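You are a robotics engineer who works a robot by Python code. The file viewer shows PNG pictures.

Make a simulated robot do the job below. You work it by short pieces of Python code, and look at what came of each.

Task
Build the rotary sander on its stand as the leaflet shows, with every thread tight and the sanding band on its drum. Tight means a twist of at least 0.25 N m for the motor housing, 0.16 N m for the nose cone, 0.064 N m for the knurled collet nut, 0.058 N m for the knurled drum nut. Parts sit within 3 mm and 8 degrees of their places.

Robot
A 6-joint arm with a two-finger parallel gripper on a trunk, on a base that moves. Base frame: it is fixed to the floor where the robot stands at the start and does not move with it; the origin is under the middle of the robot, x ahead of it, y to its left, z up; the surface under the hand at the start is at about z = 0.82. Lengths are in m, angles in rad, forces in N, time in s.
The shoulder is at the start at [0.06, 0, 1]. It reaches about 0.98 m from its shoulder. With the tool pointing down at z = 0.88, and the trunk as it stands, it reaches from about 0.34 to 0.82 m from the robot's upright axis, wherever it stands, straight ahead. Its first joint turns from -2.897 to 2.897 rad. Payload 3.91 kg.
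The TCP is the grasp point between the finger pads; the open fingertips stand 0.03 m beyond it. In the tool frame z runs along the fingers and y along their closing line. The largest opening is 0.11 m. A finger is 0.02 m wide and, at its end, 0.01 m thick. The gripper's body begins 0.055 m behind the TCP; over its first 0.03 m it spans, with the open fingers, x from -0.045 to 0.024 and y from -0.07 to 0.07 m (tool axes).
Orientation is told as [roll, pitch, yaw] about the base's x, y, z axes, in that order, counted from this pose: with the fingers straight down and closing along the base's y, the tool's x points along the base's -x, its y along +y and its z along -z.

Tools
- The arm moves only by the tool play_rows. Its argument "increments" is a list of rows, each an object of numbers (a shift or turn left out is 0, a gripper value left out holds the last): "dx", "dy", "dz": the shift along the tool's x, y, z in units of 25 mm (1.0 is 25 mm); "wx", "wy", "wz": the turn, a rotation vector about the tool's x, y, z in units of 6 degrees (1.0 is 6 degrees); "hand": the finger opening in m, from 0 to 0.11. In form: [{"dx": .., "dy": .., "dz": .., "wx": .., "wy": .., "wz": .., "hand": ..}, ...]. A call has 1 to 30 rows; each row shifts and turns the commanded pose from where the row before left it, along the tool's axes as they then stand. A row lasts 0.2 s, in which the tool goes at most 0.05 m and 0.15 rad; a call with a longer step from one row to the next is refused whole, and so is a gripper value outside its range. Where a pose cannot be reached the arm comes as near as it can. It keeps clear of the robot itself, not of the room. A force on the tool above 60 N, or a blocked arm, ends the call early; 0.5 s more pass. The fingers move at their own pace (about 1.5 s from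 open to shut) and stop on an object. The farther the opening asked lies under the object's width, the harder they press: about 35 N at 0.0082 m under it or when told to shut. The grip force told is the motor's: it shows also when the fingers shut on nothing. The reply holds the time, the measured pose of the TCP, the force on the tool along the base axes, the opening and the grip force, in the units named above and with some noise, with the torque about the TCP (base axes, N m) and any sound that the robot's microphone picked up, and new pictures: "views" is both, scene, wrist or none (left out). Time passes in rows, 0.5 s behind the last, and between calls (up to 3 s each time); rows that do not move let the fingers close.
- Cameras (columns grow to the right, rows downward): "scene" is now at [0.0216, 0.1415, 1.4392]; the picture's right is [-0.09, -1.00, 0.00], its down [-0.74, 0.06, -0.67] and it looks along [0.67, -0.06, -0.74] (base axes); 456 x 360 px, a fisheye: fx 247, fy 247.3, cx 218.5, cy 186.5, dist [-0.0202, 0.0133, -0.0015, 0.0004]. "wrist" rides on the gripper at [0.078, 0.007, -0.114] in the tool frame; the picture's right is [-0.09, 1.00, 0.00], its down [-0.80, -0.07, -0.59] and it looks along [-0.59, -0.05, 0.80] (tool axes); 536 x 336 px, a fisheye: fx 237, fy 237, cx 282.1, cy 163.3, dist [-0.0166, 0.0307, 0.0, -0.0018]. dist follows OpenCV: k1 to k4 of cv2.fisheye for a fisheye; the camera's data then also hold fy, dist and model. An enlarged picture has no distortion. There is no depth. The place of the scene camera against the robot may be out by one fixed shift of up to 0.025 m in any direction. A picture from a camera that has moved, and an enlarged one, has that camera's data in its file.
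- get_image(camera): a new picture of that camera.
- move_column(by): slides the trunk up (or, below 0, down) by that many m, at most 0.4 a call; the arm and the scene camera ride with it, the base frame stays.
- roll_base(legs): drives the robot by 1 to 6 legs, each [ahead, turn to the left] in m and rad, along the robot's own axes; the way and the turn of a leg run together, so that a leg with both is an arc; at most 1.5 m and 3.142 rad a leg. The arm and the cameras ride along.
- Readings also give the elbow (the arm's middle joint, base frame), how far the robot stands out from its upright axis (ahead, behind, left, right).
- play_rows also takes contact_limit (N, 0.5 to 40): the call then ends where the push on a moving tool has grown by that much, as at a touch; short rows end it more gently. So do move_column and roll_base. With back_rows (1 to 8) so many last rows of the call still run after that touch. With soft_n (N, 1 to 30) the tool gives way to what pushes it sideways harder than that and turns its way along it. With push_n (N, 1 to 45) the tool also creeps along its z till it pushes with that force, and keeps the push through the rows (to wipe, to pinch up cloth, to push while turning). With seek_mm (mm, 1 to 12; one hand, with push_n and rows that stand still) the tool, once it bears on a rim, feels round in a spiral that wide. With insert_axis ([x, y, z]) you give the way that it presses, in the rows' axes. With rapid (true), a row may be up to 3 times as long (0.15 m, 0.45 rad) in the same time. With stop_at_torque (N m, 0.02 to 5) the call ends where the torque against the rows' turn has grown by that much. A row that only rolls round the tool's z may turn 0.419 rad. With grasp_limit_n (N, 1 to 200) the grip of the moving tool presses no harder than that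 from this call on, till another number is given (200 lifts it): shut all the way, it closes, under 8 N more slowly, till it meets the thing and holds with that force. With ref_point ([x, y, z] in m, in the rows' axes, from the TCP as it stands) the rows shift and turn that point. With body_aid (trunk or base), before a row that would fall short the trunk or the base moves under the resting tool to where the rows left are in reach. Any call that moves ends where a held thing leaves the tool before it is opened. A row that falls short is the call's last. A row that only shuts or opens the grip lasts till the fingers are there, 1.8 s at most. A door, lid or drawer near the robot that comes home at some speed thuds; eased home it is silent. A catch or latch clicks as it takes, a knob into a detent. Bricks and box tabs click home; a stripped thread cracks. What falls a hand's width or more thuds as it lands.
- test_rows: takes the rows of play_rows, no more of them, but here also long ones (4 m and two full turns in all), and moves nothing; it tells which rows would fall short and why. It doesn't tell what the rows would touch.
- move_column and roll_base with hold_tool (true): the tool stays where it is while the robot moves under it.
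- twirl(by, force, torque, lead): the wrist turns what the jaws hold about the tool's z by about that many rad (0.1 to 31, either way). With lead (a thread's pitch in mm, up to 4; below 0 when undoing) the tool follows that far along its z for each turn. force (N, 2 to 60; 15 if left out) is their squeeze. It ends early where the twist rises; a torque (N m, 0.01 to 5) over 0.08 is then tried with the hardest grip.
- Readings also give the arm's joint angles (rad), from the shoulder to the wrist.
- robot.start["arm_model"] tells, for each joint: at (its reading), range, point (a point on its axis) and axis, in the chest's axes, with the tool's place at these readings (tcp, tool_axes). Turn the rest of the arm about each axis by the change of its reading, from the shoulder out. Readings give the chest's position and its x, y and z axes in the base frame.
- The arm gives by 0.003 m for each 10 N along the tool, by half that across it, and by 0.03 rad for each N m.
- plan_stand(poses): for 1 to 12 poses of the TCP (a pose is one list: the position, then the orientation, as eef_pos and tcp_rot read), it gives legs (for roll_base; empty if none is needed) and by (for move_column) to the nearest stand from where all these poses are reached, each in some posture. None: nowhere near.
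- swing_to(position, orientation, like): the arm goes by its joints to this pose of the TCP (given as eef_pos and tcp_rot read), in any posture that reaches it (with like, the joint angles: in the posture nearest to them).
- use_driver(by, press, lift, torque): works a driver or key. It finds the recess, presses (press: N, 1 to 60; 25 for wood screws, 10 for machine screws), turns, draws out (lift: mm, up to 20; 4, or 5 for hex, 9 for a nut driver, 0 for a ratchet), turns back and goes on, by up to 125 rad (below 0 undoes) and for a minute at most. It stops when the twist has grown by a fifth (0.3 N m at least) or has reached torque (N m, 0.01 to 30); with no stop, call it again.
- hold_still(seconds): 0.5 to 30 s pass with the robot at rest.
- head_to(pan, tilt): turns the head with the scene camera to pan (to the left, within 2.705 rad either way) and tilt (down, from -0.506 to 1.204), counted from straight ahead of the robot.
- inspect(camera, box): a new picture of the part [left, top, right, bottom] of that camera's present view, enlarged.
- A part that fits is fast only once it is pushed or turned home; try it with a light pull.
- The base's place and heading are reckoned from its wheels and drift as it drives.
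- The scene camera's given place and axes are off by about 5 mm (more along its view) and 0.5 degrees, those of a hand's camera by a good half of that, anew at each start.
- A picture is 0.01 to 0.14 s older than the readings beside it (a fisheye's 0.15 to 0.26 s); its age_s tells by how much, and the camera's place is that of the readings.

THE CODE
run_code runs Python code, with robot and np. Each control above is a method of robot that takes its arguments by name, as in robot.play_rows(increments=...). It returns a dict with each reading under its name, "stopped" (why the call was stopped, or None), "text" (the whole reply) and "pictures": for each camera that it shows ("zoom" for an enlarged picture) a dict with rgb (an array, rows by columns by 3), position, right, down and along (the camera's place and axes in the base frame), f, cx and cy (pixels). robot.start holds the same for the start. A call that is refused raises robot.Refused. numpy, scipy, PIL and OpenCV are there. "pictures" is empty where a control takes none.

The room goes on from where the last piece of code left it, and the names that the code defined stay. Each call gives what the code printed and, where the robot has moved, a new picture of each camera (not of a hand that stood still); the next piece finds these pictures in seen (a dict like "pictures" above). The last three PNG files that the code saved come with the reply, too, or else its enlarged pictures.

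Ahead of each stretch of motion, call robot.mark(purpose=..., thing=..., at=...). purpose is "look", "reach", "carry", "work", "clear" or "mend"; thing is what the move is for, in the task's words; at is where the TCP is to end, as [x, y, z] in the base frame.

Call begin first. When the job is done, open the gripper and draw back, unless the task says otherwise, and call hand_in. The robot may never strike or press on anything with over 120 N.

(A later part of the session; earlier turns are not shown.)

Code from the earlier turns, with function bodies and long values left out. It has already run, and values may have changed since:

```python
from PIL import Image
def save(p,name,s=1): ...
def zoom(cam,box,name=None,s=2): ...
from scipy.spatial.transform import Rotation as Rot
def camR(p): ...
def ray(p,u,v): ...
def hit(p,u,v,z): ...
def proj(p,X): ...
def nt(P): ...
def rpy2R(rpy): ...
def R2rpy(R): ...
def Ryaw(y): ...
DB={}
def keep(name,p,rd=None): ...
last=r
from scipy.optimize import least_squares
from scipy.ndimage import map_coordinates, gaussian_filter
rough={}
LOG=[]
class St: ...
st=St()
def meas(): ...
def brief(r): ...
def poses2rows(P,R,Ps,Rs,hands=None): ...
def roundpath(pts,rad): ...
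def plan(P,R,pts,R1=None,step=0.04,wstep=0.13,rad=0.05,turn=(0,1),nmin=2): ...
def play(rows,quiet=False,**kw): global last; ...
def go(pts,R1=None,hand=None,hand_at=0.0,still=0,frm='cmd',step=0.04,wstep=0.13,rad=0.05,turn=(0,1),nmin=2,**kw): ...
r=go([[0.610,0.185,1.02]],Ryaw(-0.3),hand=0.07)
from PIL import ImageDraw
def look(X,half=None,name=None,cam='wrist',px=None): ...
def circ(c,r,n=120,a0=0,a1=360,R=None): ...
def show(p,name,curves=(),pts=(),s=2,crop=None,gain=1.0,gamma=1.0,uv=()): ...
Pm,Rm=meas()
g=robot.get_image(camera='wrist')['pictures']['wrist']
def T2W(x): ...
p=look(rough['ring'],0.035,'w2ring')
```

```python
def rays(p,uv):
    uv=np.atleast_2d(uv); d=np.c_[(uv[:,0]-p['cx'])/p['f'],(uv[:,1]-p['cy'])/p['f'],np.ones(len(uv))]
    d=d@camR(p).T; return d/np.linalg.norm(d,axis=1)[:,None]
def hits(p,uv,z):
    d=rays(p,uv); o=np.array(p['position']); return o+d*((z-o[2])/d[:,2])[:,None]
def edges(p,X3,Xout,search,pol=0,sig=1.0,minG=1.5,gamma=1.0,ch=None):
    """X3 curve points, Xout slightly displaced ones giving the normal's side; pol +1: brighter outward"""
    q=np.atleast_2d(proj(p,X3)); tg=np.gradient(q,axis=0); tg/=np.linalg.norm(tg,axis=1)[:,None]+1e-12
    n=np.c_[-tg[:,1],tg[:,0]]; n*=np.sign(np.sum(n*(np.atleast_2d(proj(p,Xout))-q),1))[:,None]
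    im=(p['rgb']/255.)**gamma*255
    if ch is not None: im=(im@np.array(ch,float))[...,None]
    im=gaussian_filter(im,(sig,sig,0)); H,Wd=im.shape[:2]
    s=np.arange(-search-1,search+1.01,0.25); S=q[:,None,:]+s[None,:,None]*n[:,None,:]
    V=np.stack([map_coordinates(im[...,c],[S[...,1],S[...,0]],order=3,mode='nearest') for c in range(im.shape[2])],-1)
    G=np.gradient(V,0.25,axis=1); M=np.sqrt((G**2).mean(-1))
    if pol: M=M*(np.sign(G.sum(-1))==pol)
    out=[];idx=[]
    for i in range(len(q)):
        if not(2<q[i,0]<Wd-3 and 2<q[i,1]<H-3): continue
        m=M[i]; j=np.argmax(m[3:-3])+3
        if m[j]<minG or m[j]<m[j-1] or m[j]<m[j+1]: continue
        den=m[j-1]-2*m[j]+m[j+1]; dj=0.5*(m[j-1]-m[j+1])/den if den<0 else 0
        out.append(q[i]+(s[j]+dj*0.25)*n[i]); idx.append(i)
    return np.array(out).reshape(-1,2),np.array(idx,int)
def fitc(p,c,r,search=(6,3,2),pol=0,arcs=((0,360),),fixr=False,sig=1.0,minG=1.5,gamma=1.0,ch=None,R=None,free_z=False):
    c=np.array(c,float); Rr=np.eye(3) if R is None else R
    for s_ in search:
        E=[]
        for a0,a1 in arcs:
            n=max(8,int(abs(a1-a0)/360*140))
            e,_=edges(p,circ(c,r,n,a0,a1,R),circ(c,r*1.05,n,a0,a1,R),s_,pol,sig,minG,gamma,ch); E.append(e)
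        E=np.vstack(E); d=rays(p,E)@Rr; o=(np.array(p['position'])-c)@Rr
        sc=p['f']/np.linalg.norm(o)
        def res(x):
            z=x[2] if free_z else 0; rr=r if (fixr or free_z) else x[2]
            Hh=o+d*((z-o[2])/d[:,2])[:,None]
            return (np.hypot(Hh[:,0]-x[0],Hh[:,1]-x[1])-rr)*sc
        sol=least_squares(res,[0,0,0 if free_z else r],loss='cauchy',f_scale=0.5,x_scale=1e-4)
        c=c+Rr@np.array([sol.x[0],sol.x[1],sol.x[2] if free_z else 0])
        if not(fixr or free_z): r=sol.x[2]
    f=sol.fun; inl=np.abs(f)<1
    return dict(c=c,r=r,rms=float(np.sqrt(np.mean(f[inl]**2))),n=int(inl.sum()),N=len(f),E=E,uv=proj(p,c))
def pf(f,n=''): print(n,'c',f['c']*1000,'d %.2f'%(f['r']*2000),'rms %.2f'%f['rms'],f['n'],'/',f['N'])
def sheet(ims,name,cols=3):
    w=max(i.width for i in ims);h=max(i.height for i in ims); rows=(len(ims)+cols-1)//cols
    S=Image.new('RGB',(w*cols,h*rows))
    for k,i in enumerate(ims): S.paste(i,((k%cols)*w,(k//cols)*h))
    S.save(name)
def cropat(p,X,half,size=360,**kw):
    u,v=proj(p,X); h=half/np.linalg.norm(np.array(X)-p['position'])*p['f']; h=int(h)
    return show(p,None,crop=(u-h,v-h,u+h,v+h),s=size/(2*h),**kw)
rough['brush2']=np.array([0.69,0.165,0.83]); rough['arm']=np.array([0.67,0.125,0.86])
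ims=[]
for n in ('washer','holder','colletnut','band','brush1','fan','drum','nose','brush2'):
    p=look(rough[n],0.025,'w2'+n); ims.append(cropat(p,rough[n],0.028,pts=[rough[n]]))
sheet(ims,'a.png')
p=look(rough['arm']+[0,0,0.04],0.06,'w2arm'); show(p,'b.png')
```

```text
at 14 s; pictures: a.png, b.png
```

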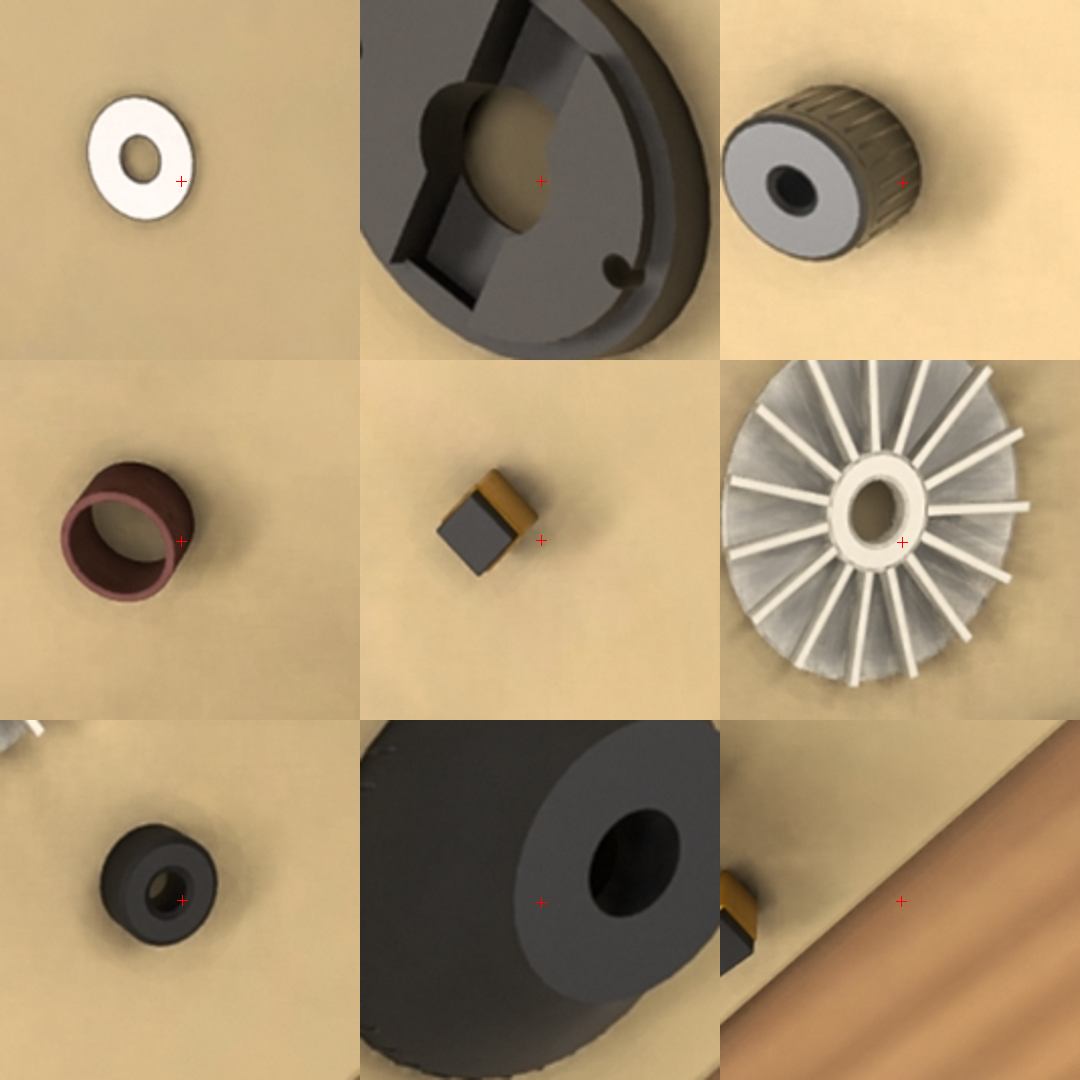

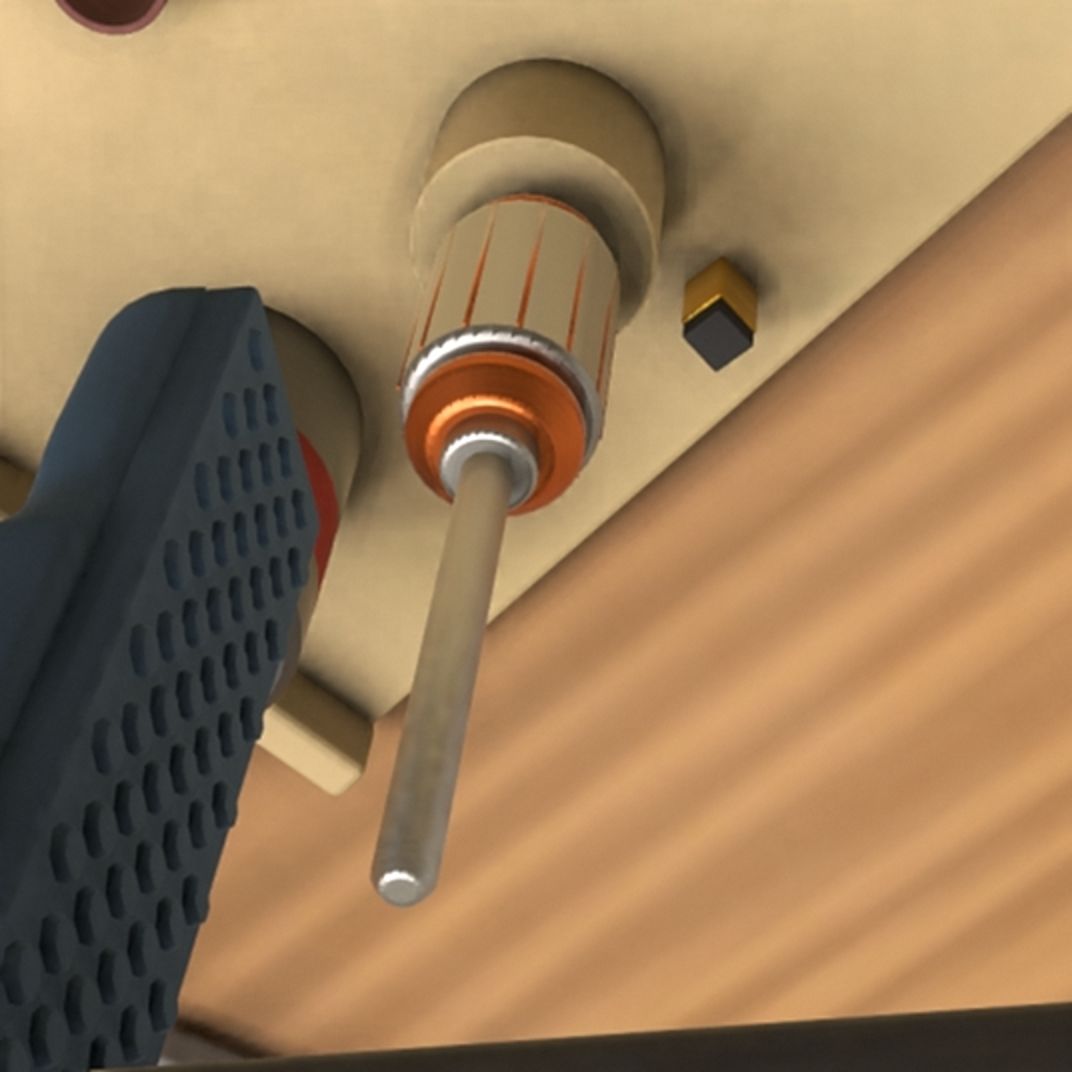

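```python
def uncrop(p,X,half,xy,size=360):
    u,v=proj(p,X); h=int(half/np.linalg.norm(np.array(X)-p['position'])*p['f'])
    x0=max(int(u-h),0);y0=max(int(v-h),0); s=size/(2*h)
    return (np.array(xy)%size+0.5)/s-0.5+[x0,y0]
OBS=[]  # (view, picture name, feature, uv)
feat={ # z, r, pol
 'washer':(0.8255,0.0065,-1),'colletnut':(0.840,0.0075,0),'band':(0.837,0.007,0),'fan':(0.833,0.005,0),'drum':(0.837,0.0055,1),'nose':(0.87,0.004,1),'ring':(0.832,0.0215,1)}
init2=dict(washer=(141,158),colletnut=(792,189),band=(120,546),fan=(878,510),drum=(166,892),nose=(635,862))
init1=dict(washer=('w1b',786,550),colletnut=('w1b',337,502),band=('w1b',525,703),fan=('w1a',278,797),drum=('w1a',316,936),nose=('w1a',531,971))
ims=[];F={}
for n in init2:
    z,r_,pol=feat[n]
    for view in (1,2):
        if view==2: pn='w2'+n; p=DB[pn]; uv=uncrop(p,rough[n],0.028,init2[n])
        else: pn=init1[n][0]; p=DB[pn]; uv=np.array(init1[n][1:])/2-0.25
        c=hit(p,*uv,z)
        if n=='colletnut': r0,pol=0.0028,1
        elif n=='drum': r0,pol=0.002,1
        elif n=='fan': r0,pol=0.003,1
        elif n=='band': r0,pol=0.0063,1
        else: r0=r_
        f=fitc(p,c,r0,(3,2,2),pol,gamma=0.5 if n in('drum','nose') else 1,minG=0.7); pf(f,n+str(view)); F[n,view]=(pn,f)
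        ims.append(cropat(p,f['c'],0.010,size=270,uv=[f['E']],pts=[f['c']]))
sheet(ims,'a.png',4)
def tri(obs):
    A_=np.zeros((3,3));b=np.zeros(3)
    for p,uv in obs:
        d=ray(p,*uv); M=np.eye(3)-np.outer(d,d); A_+=M; b+=M@p['position']
    X=np.linalg.solve(A_,b); return X,[np.linalg.norm(np.cross(X-p['position'],ray(p,*uv))) for p,uv in obs]
for n in init2:
    X,e=tri([(DB[F[n,v][0]],F[n,v][1]['uv']) for v in (1,2)]); print(n,X*1000,np.array(e)*1000)
```

```text
washer1 c [544.197  162.7047 825.5   ] d 11.64 rms 0.21 140 / 140
washer2 c [539.5521 158.7061 825.5   ] d 13.11 rms 0.04 140 / 140
colletnut1 c [552.7499  45.8074 840.    ] d 4.90 rms 0.44 140 / 140
colletnut2 c [547.0652  41.3373 840.    ] d 5.92 rms 0.05 140 / 140
band1 c [611.0802  90.3266 837.    ] d 13.30 rms 0.37 112 / 129
band2 c [605.6951  86.7569 837.    ] d 13.28 rms 0.16 140 / 140
fan1 c [568.701  249.4746 833.    ] d 6.51 rms 0.06 140 / 140
fan2 c [563.4152 245.9288 833.    ] d 6.72 rms 0.27 140 / 140
drum1 c [607.3267 266.3522 837.    ] d 4.12 rms 0.09 140 / 140
drum2 c [602.6341 262.4582 837.    ] d 5.20 rms 0.39 122 / 140
nose1 c [580.9424 323.2724 870.    ] d 8.20 rms 0.07 140 / 140
nose2 c [581.0027 317.5578 870.    ] d 8.60 rms 0.06 140 / 140
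washer [539.917  162.3345 832.9188] [2.3338 2.3338]
colletnut [546.6745  50.0649 851.2174] [1.8831 1.8831]
band [603.0431  93.5858 848.4623] [1.8132 1.8132]
fan [563.6406 247.5612 839.5893] [2.4731 2.4731]
drum [602.6121 264.1079 841.7047] [2.5723 2.5723]
nose [582.8876 321.8557 865.0663] [2.3542 2.3542]
at 14 s; pictures: a.png
```

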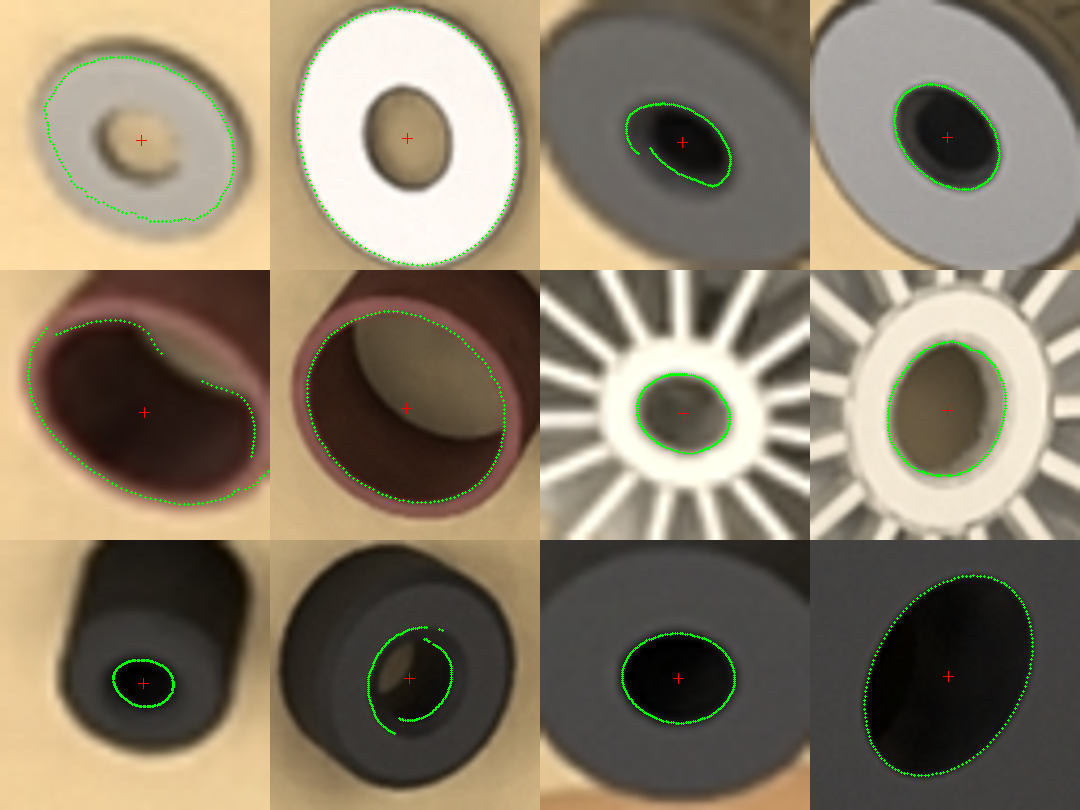

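```python
def rayc(p,u,v): return camR(p).T@ray(p,u,v)
Rn=np.array([[-0.0872,-0.8005,-0.593],[0.9962,-0.070,-0.052],[0,-0.5952,0.8036]]); u_,s_,v_=np.linalg.svd(Rn); Rn=u_@v_
tn=np.array([0.078,0.007,-0.114])
def onplane(p,u,v,y):
    d=Rn@rayc(p,u/2-0.25,v/2-0.25); return tn+d*(y-tn[1])/d[1]
for nm,(a,b) in dict(near=((557,386),(434,397)),far=((630,650),(423,655))).items():
    dl=Rn@rayc(DB['fing2_-1'],a[0]/2-.25,a[1]/2-.25); dr=Rn@rayc(DB['fing2_1'],b[0]/2-.25,b[1]/2-.25)
    s=np.linalg.lstsq(np.c_[-dl,dr],np.array([0,0.07,0]),rcond=None)[0]
    print(nm,(tn+dl*s[0])*1000,(tn+dr*s[1])*1000)
    a2=dict(near=(793,641),far=(845,792))[nm]; d2=Rn@rayc(DB['w1b'],a2[0]/2-.25,a2[1]/2-.25)
    s=np.linalg.lstsq(np.c_[-d2,dr],np.array([0,0.09,0]),rcond=None)[0]
    print('   ',(tn+d2*s[0])*1000,(tn+dr*s[1])*1000)
Pm,Rm=meas()
Sg=robot.get_image(camera='scene')['pictures']['scene']
p=keep('s2f',zoom('scene',[170,120,240,190])); show(p,'a.png',gamma=0.7)
show(DB['fing2_-1'],'b.png',crop=(180,170,360,400),s=4.5,gamma=0.6)
show(DB['fing2_1'],'c.png',crop=(180,170,360,400),s=4.5,gamma=0.6)
```

```text
near [  8.3378 -36.5596  24.9843] [ 8.7566 33.4372 25.1933]
    [  7.6317 -56.3585  25.9409] [ 8.235  33.6364 26.2419]
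far [-11.2376 -36.3417  25.3299] [-9.9607 33.6257 26.1375]
    [-11.071  -56.295   25.9302] [-10.1822  33.6927  26.4904]
at 14 s; pictures: a.png, b.png, c.png
```

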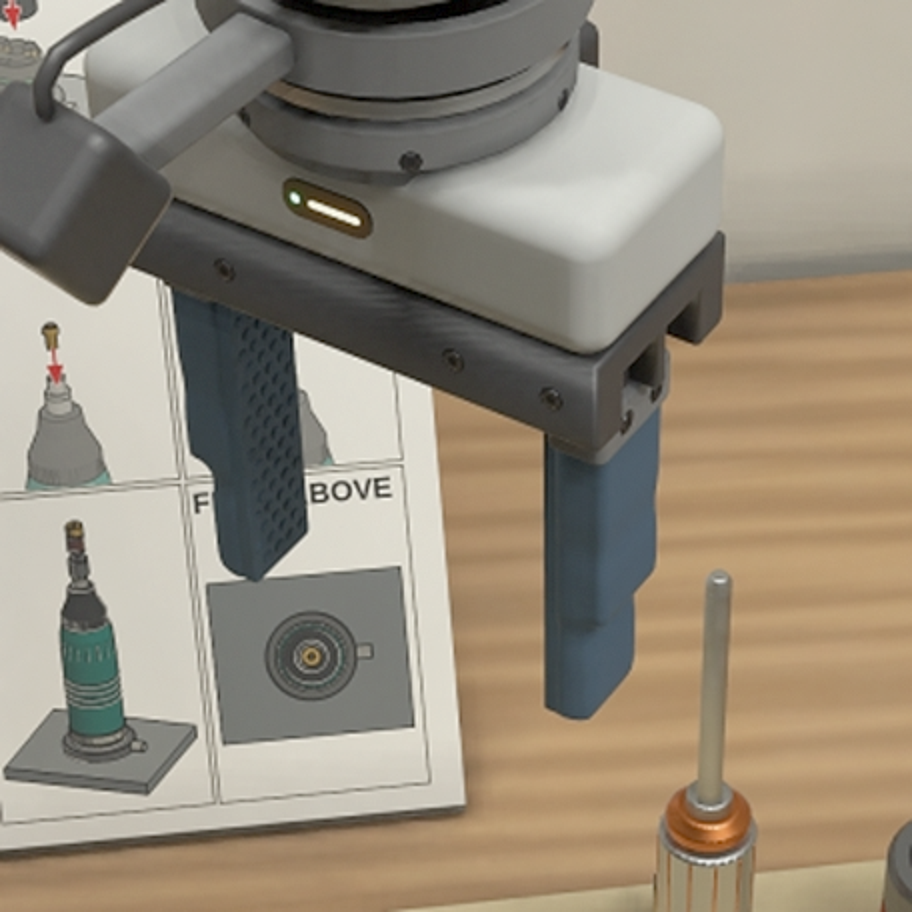

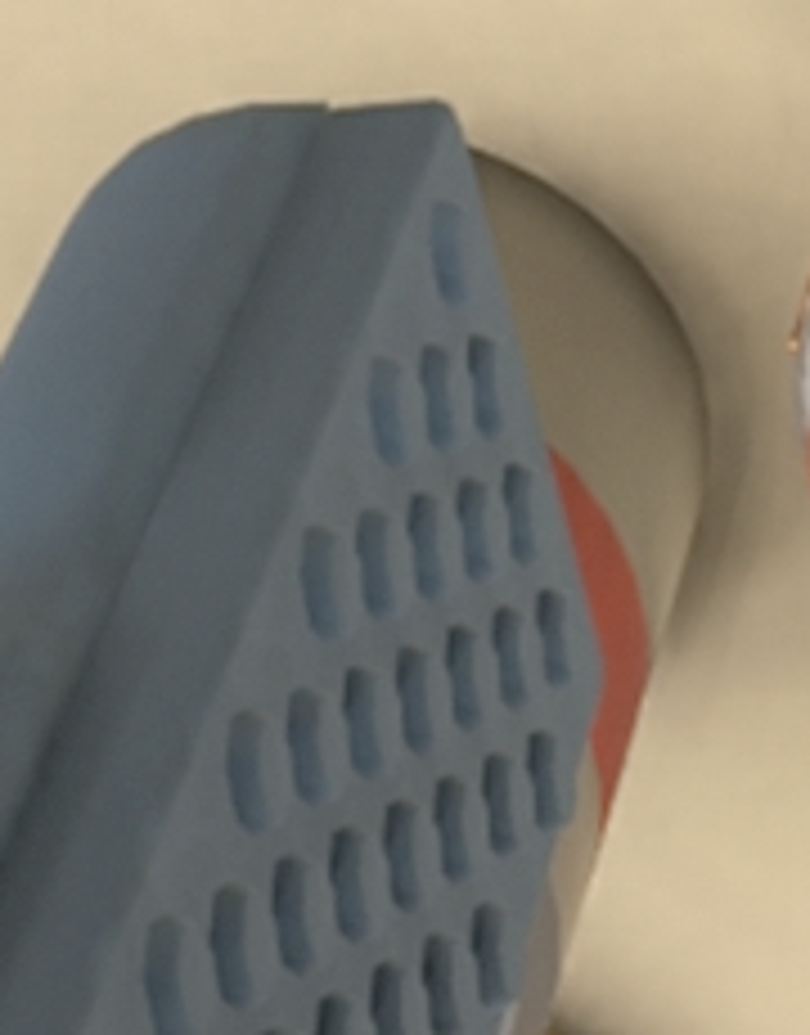

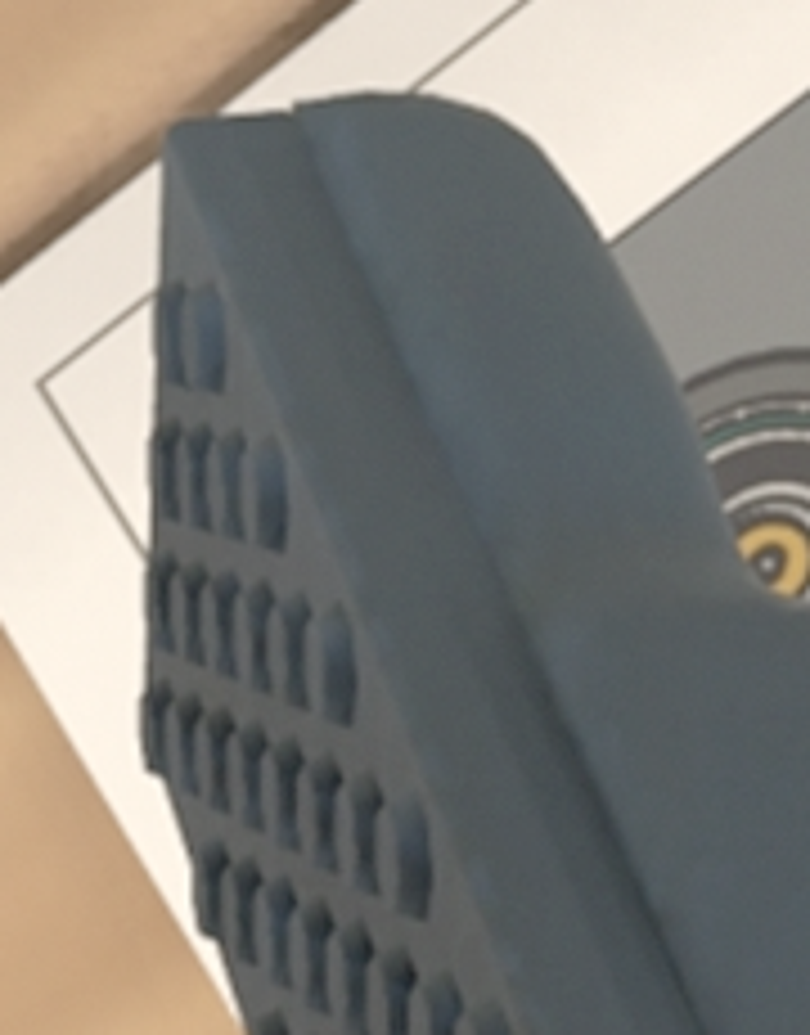

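```python
f=fitc(DB['w2ring'],hit(DB['w2ring'],493/2,574/2,0.834),0.0222,(5,3,2),1); pf(f,'ring inner'); F['ring',2]=('w2ring',f)
p=DB['w2arm']; F['shaft',2]=('w2arm',dict(uv=np.array([402,886])/2-.25))
Sg=DB['s2f']
print(hit(p,402/2,886/2,0.95),hit(p,402/2,886/2,0.96),hit(p,402/2,886/2,0.97),'base',hit(p,548/2,175/2,0.826),'brush2',hit(p,718/2,335/2,0.84))
robot.mark(purpose='reach',thing='the speed ring',at=[0.606,0.183,0.855])
r=go([[0.607,0.183,0.915]],step=0.03)
ims=[]
for n in ('ring','washer','colletnut','band','fan','drum'):
    c=F[n,2][1]['c']; p=look(c,0.03 if n=='ring' else 0.015,'w3'+n); ims.append(cropat(p,c,0.035 if n=='ring' else 0.02,pts=[c]))
sheet(ims,'a.png')
```

```text
ring inner c [606.8471 180.001  834.    ] d 44.84 rms 0.15 140 / 140
[0.6739 0.1109 0.95  ] [0.6665 0.1164 0.96  ] [0.6591 0.122  0.97  ] base [0.656  0.1237 0.826 ] brush2 [0.6812 0.1391 0.84  ]
t=15.6 P=[0.6072, 0.1824, 0.9144] rot=[0.0, 0.005, -0.298] F=[0.7, -0.4, -0.9] T=[0.03, -0.03, 0.0] gap=0.07 grip=0.1 | joints allow a turn about the tool's z of: [2.094, -3.84]
  rows 6 meas-cmd mm [ 0.2 -0.6 -0.6] mrad [1.4728 4.7782 2.    ]
at 16 s; pictures: scene, wrist, a.png
```

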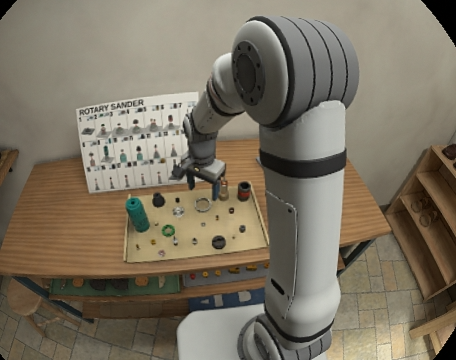

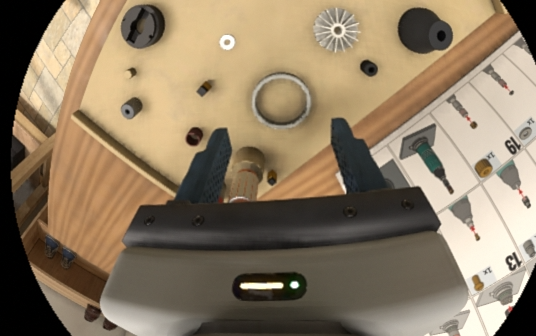

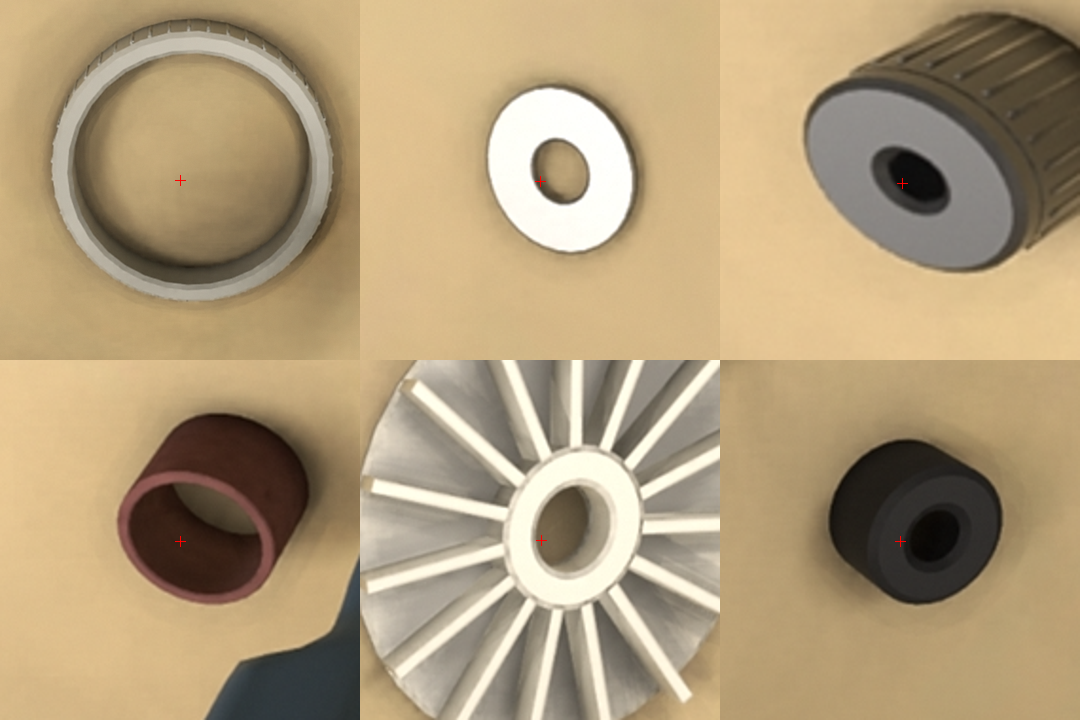

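```python
init3=dict(ring=(193,170),washer=(560,170),colletnut=(912,179),band=(196,537),fan=(573,527),drum=(935,536))
ims=[]
for n in init3:
    c0=F[n,2][1]['c']; p=DB['w3'+n]; uv=uncrop(p,c0,0.035 if n=='ring' else 0.02,init3[n])
    c=hit(p,*uv,c0[2]); r0=F[n,2][1]['r']; pol=-1 if n=='washer' else 1
    f=fitc(p,c,r0,(4,2,2),pol,gamma=0.5 if n in('drum','nose') else 1,minG=0.5); pf(f,n); F[n,3]=('w3'+n,f)
    ims.append(cropat(p,f['c'],0.028 if n=='ring' else 0.010,size=270,uv=[f['E']],pts=[f['c']]))
p=look(F['nose',2][1]['c'],0.02,'w3nose'); c=F['nose',2][1]['c']; ims.append(cropat(p,c,0.03,size=270,pts=[c]))
p=look([0.492,0.10,0.835],0.03,'w3holder'); show(p,'b.png',gamma=0.6)
sheet(ims,'a.png',4)
for k in ('w1a','w2ring','w3ring'):
    p=DB[k]; Rm=rpy2R(p['rpy']); print(k,Rm.T@(p['position']-p['eef'])*1000, Rot.from_matrix(Rm.T@camR(p)@Rn.T).as_rotvec()*1000,p['q'])
```

```text
ring c [606.5806 182.3059 834.    ] d 45.45 rms 0.45 86 / 112
washer c [539.4737 160.8333 825.5   ] d 13.26 rms 0.06 140 / 140
colletnut c [547.1185  42.1575 840.    ] d 6.00 rms 0.08 140 / 140
band c [605.9997  88.3385 837.    ] d 13.29 rms 0.15 140 / 140
fan c [563.5993 248.7524 833.    ] d 6.70 rms 0.13 125 / 139
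drum c [603.2855 265.508  837.    ] d 4.58 rms 0.08 137 / 140
w1a [  75.8976    5.0846 -112.9293] [1.5721 1.2244 0.0535] [-0.838  0.003  0.     1.855  0.     1.285  0.838]
w2ring [  75.87      6.3382 -114.0717] [-3.0504 -2.5981  0.8781] [-0.272  0.216  0.     1.897  0.005  1.03   0.909]
w3ring [  77.4304    6.7288 -113.2143] [-3.0525  0.2272  1.0911] [-0.272  0.354  0.     2.03   0.007  0.757  0.906]
at 16 s; pictures: b.png, a.png
```

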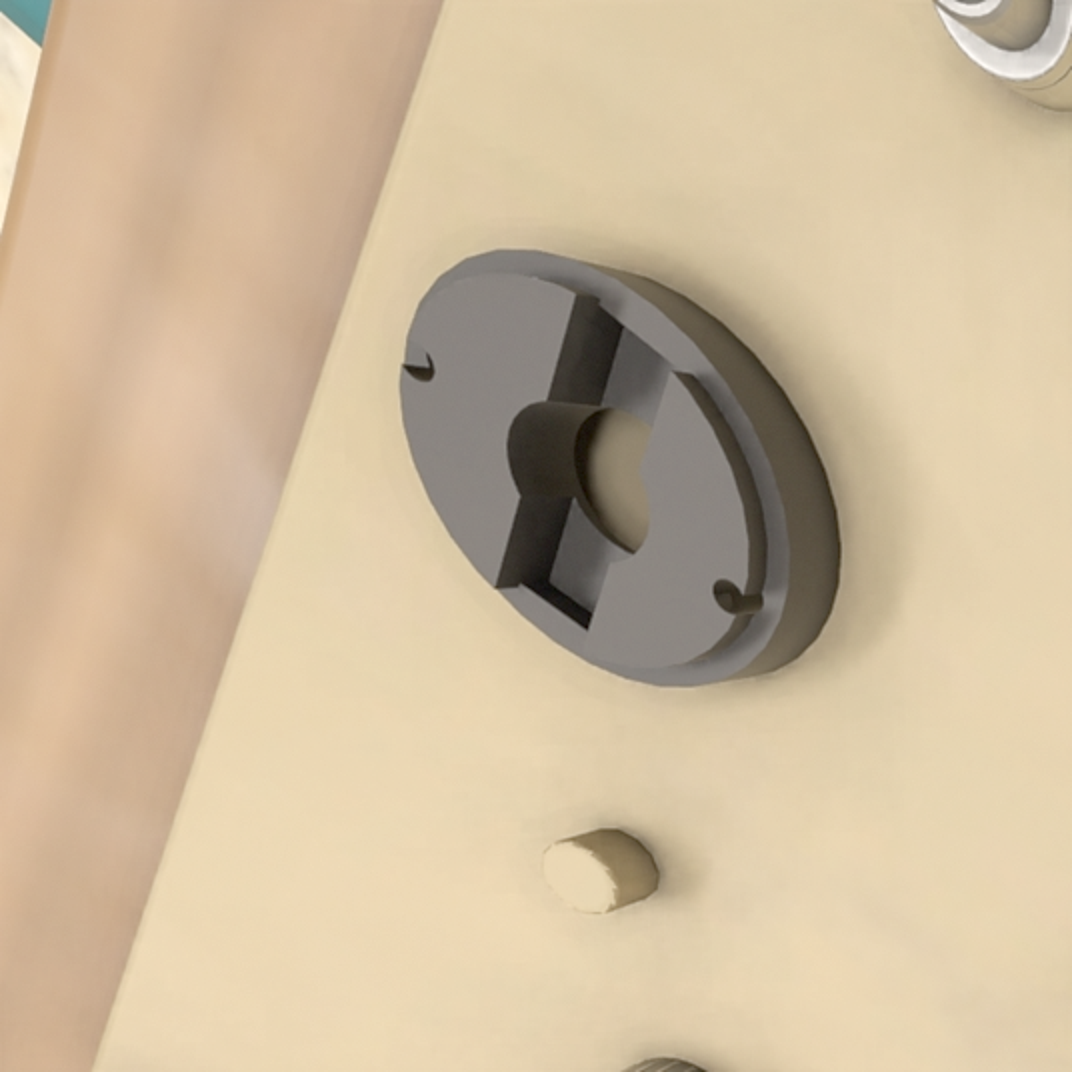

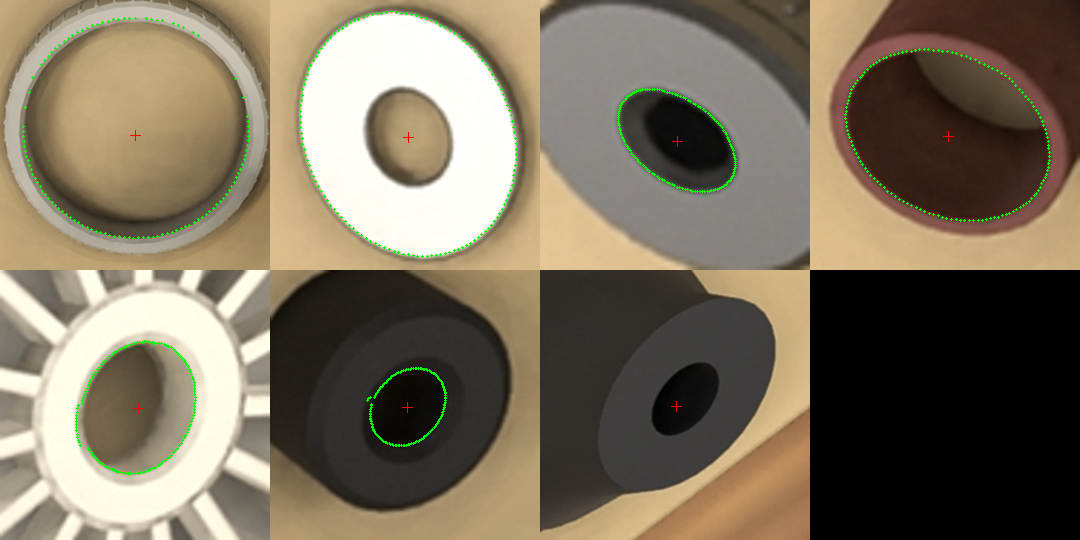

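```python
p=DB['w3nose']; c=F['nose',2][1]['c']; f=fitc(p,hit(p,*uncrop(p,c,0.03,(685-540,399-270),270),0.87),0.0043,(4,2,2),1,gamma=0.5,minG=0.5); pf(f); F['nose',3]=('w3nose',f)
# hand-picked centres in view 1 where the fits were poor
man={('washer',1):np.array([786.5,550])/2-.25,('colletnut',1):np.array([336.5,502])/2-.25,('band',1):np.array([525,703])/2-.25}
def obslist():
    O=[]
    for (n,v),(pn,f) in F.items():
        if n in('shaft',) : continue
        uv=man.get((n,v),f['uv']); O.append((n,v,DB[pn],rayc(DB[pn],*uv)))
    return O
def campose(p,hyp,dt,dr):
    if hyp=='A': Rt=camR(p)@Rn.T; Pt=p['position']-Rt@tn
    else: Rt=rpy2R(p['rpy']); Pt=p['eef']
    return Pt+Rt@(tn+dt), Rt@Rot.from_rotvec(dr).as_matrix()@Rn
tipc=Rn.T@(np.array([-0.002,-0.0015,0.027])-tn)
def BA(hyp,O,pose_sig=(1e-5,1e-5),verbose=True,wfing=0.0007):
    names=sorted({o[0] for o in O}); views=sorted({o[1] for o in O})
    X0=np.array([[f['c'] for (n,v),(pn,f) in F.items() if n==k][-1] for k in names])
    def unpack(x): return x[:3],x[3:6],x[6:6+3*len(names)].reshape(-1,3),x[6+3*len(names):].reshape(-1,6)
    def res(x):
        dt,dr,X,V=unpack(x); out=[]
        for n,v,p,d in O:
            o,R=campose(p,hyp,dt,dr); e=V[views.index(v)]; o=o+e[:3]; R=Rot.from_rotvec(e[3:]).as_matrix()@R
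            c=R.T@(X[names.index(n)]-o); c/=np.linalg.norm(c); out.append((c-d)/(0.0006 if v==1 else 0.0003))
        out.append(dt/0.003); out.append(dr/0.005)
        out.append((tn+dt+Rot.from_rotvec(dr).as_matrix()@Rn@tipc-[0,0,0.03])/wfing)
        out.append((V[:,:3]/pose_sig[0]).ravel()); out.append((V[:,3:]/pose_sig[1]).ravel())
        return np.concatenate(out)
    s=least_squares(res,np.r_[np.zeros(6),X0.ravel(),np.zeros(6*len(views))],x_scale=1e-3,loss='soft_l1')
    dt,dr,X,V=unpack(s.x)
    if verbose:
        print(hyp,'cost %.1f'%s.cost,'dt',dt*1000,'dr',dr*1000)
        for n,x in zip(names,X): print('  ',n,x*1000)
        if pose_sig[0]>2e-5: print(V*1000)
    return dt,dr,dict(zip(names,X)),s
for h in 'AB': BA(h,obslist())
for h in 'AB': BA(h,obslist(),(0.0005,0.002))
```

```text
c [580.4383 318.5294 870.    ] d 8.52 rms 0.05 140 / 140
A cost 43.0 dt [  1.6529 -10.7087   2.2226] dr [-20.04     6.619   20.5403]
   band [597.6023  83.0987 835.1191]
   colletnut [538.6225  40.8871 839.7101]
   drum [597.6351 256.7158 841.2469]
   fan [558.6687 241.1888 837.7827]
   nose [579.0993 314.1302 865.7795]
   ring [601.5875 175.0429 829.966 ]
   washer [533.5933 156.1441 826.132 ]
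B cost 42.6 dt [ 5.0202 -3.7259  4.0109] dr [-19.1727 -16.1081  36.5483]
   band [597.3264  89.2918 838.6889]
   colletnut [538.2436  47.4177 841.1856]
   drum [599.7759 261.174  843.2934]
   fan [561.188  246.4771 838.6491]
   nose [582.0453 318.8567 865.9152]
   ring [602.6295 180.2716 833.1301]
   washer [535.3158 161.9219 825.2457]
A cost 8.0 dt [1.2866 1.391  2.4659] dr [-1.0776  5.2949  1.7012]
   band [602.636   92.0074 836.934 ]
   colletnut [544.5413  48.6776 842.3722]
   drum [599.7751 265.7732 838.8756]
   fan [560.9313 249.3866 835.9086]
   nose [580.238  323.5919 862.383 ]
   ring [605.0083 183.7548 829.6834]
   washer [537.3028 163.4273 826.2114]
[[ 0.0205 -0.0934 -0.01   -1.1405 -0.6283  0.2355]
 [ 0.0881  0.7034  0.1098  2.9774 -0.2266 -0.3929]
 [-0.1097 -0.4072 -0.0991 -0.29    0.6871 -0.1687]]
B cost 12.5 dt [1.4397 1.4521 2.4944] dr [-1.2713  4.8937  3.5676]
   band [600.9879  91.7754 836.7641]
   colletnut [542.6266  48.3417 842.3771]
   drum [598.1585 266.0789 838.8663]
   fan [559.2607 249.737  835.8423]
   nose [578.7088 324.0676 862.2699]
   ring [603.4049 183.8829 829.4704]
   washer [535.4739 163.5475 826.0494]
[[ 0.068  -0.1957 -0.0962 -3.9333 -0.4624  0.5993]
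 [ 0.571   0.6473  0.7741  1.7251 -2.3212 -0.6236]
 [-0.9605 -0.236  -0.4288  0.6336  2.1323 -0.585 ]]
at 16 s; pictures: none, as the robot has not moved
```

```python
CAL=dict(dt=np.array([1.4,1.45,2.5])*1e-3,dr=np.array([-1.2,5.0,2.5])*1e-3)
def setcam(p,o,R):
    q=dict(p); q['position']=np.array(o); q['right'],q['down'],q['along']=R.T; return q
def cc(p,hyp='B'): return setcam(p,*campose(p,hyp,CAL['dt'],CAL['dr']))
p=cc(DB['w3ring']); c=hit(p,*F['ring',3][1]['uv'],0.8325); print(c)
robot.mark(purpose='reach',thing='the speed ring',at=[c[0],c[1],0.856])
r=go([[c[0],c[1],0.90],[c[0],c[1],0.860]],step=0.02,rad=0.01)
r=go([[c[0],c[1],0.850]],step=0.0008,contact_limit=2.5)
p=cc(look(T2W([0,0,0.025]),0.05,'w4ring')); show(p,'a.png')
```

```text
[0.604  0.1844 0.8325]
t=16.9 P=[0.6028, 0.1832, 0.8586] rot=[0.0, 0.005, -0.298] F=[-0.2, -0.4, -1.6] T=[-0.02, 0.03, -0.01] gap=0.07 grip=0.0 | joints allow a turn about the tool's z of: [2.094, -3.84]
  rows 5 meas-cmd mm [-1.1631 -1.245  -1.4   ] mrad [1.4728 4.7782 2.    ]
t=18.7 P=[0.6041, 0.1826, 0.8583] rot=[-0.001, 0.005, -0.298] F=[-0.8, 1.0, -0.2] T=[-0.05, 0.0, 0.06] gap=0.07 grip=0.1 STOP:stopped in row 7: the force on the tool changed by as much as was asked; the commanded pose now lies on the row's line, as far along as the tool got | joints allow a turn about the tool's z of: [2.094, -3.84] | stopped in row 7: the force on the tool changed by as much as was asked; the commanded pose now lies on the row's line, as far along as the tool got
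  rows 16 meas-cmd mm [0. 0. 0.] mrad [0. 0. 0.]
at 19 s; pictures: scene, wrist, a.png
```

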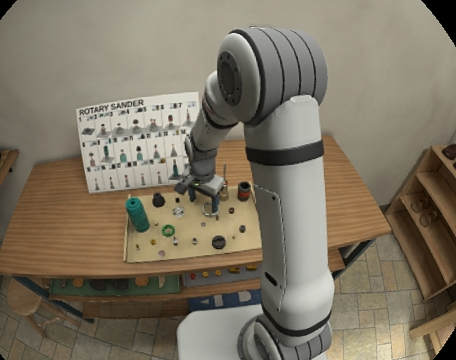

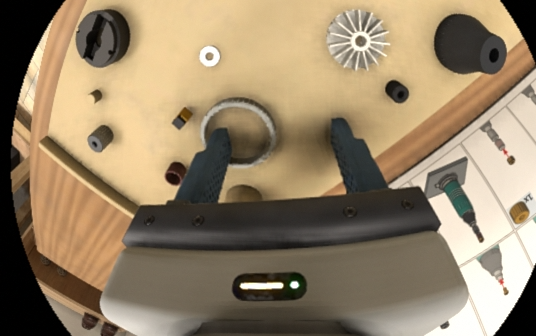

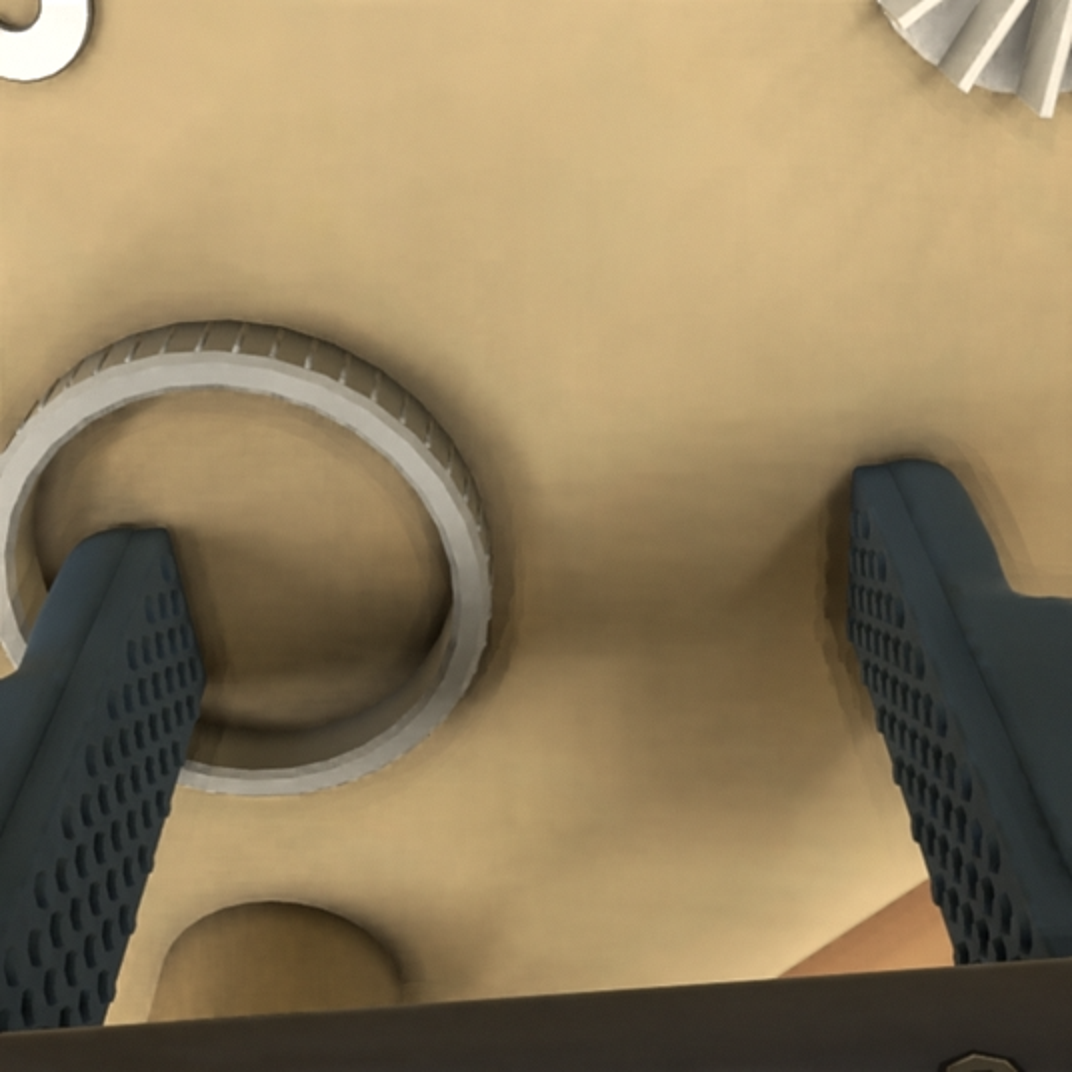

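```python
ims=[]
Xs=BA('A',obslist(),(0.0005,0.002),False)[2]
for n in ('washer','colletnut','fan','drum','nose'):
    p=look(Xs[n],0.015,'w4'+n); q=cc(p,'A'); uv=proj(q,Xs[n]); c0=F[n,3][1]['c']
    f=fitc(p,hit(p,*uv,c0[2]),F[n,3][1]['r'],(8,4,2),-1 if n=='washer' else 1,gamma=0.5 if n in('drum','nose') else 1,minG=0.5); pf(f,n); F[n,4]=('w4'+n,f)
    ims.append(cropat(p,f['c'],0.012,size=270,uv=[f['E']],pts=[f['c']]))
sheet(ims,'a.png',3)
for h in 'AB': BA(h,obslist(),(0.0005,0.002))
base=robot.get_image(camera='wrist')['pictures']['wrist']
p=keep('w4ring',zoom('wrist',[160,80,290,200])); show(p,'b.png')
show(keep('s4',zoom('scene',[170,165,250,245])),'c.png')
```

```text
washer c [538.424  159.6584 825.5   ] d 13.35 rms 0.08 140 / 140
colletnut c [546.1705  39.1169 840.    ] d 6.12 rms 0.05 140 / 140
fan c [562.8067 248.1665 833.    ] d 6.74 rms 0.06 139 / 140
drum c [602.4908 264.8027 837.    ] d 4.58 rms 0.06 140 / 140
nose c [578.3058 315.1617 870.    ] d 8.22 rms 0.05 140 / 140
A cost 9.3 dt [1.0538 1.4779 2.3473] dr [-0.4814  6.883   1.495 ]
   band [602.3453  91.6423 836.7847]
   colletnut [544.2322  48.4283 842.5842]
   drum [599.6424 265.6308 837.9987]
   fan [560.618  249.1108 835.5887]
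   nose [580.0418 323.425  861.9338]
   ring [604.7599 183.3904 829.2359]
   washer [536.9658 163.1094 826.3428]
[[ 0.0009 -0.0766  0.0348 -1.4777 -0.4954  0.5289]
 [ 0.0787  0.5012  0.041   2.6411 -0.0238 -0.6222]
 [-0.1596 -0.5531 -0.2292 -1.2132  1.7834 -0.301 ]
 [ 0.0742  0.0942  0.1378  0.9421 -1.1872  0.1037]]
B cost 13.8 dt [1.5576 1.1011 2.5519] dr [-2.8798  3.9914  2.542 ]
   band [601.3295  91.9978 836.9859]
   colletnut [543.0465  48.6365 842.6837]
   drum [598.4384 266.3523 838.6239]
   fan [559.4166 249.8362 836.0382]
   nose [578.7679 324.1809 862.5163]
   ring [603.6882 184.0288 829.5811]
   washer [535.7825 163.6731 826.4613]
[[ 0.1139 -0.1816 -0.1048 -5.5968 -0.5954  1.1847]
 [ 0.5867  0.6027  0.9603  1.8282 -2.3974 -0.3221]
 [-0.6539 -0.0487 -0.2119  0.204   2.8362 -0.1648]
 [-0.0962 -0.1755 -0.1525  0.6719 -0.2438 -1.2207]]
at 19 s; pictures: a.png, b.png, c.png
```

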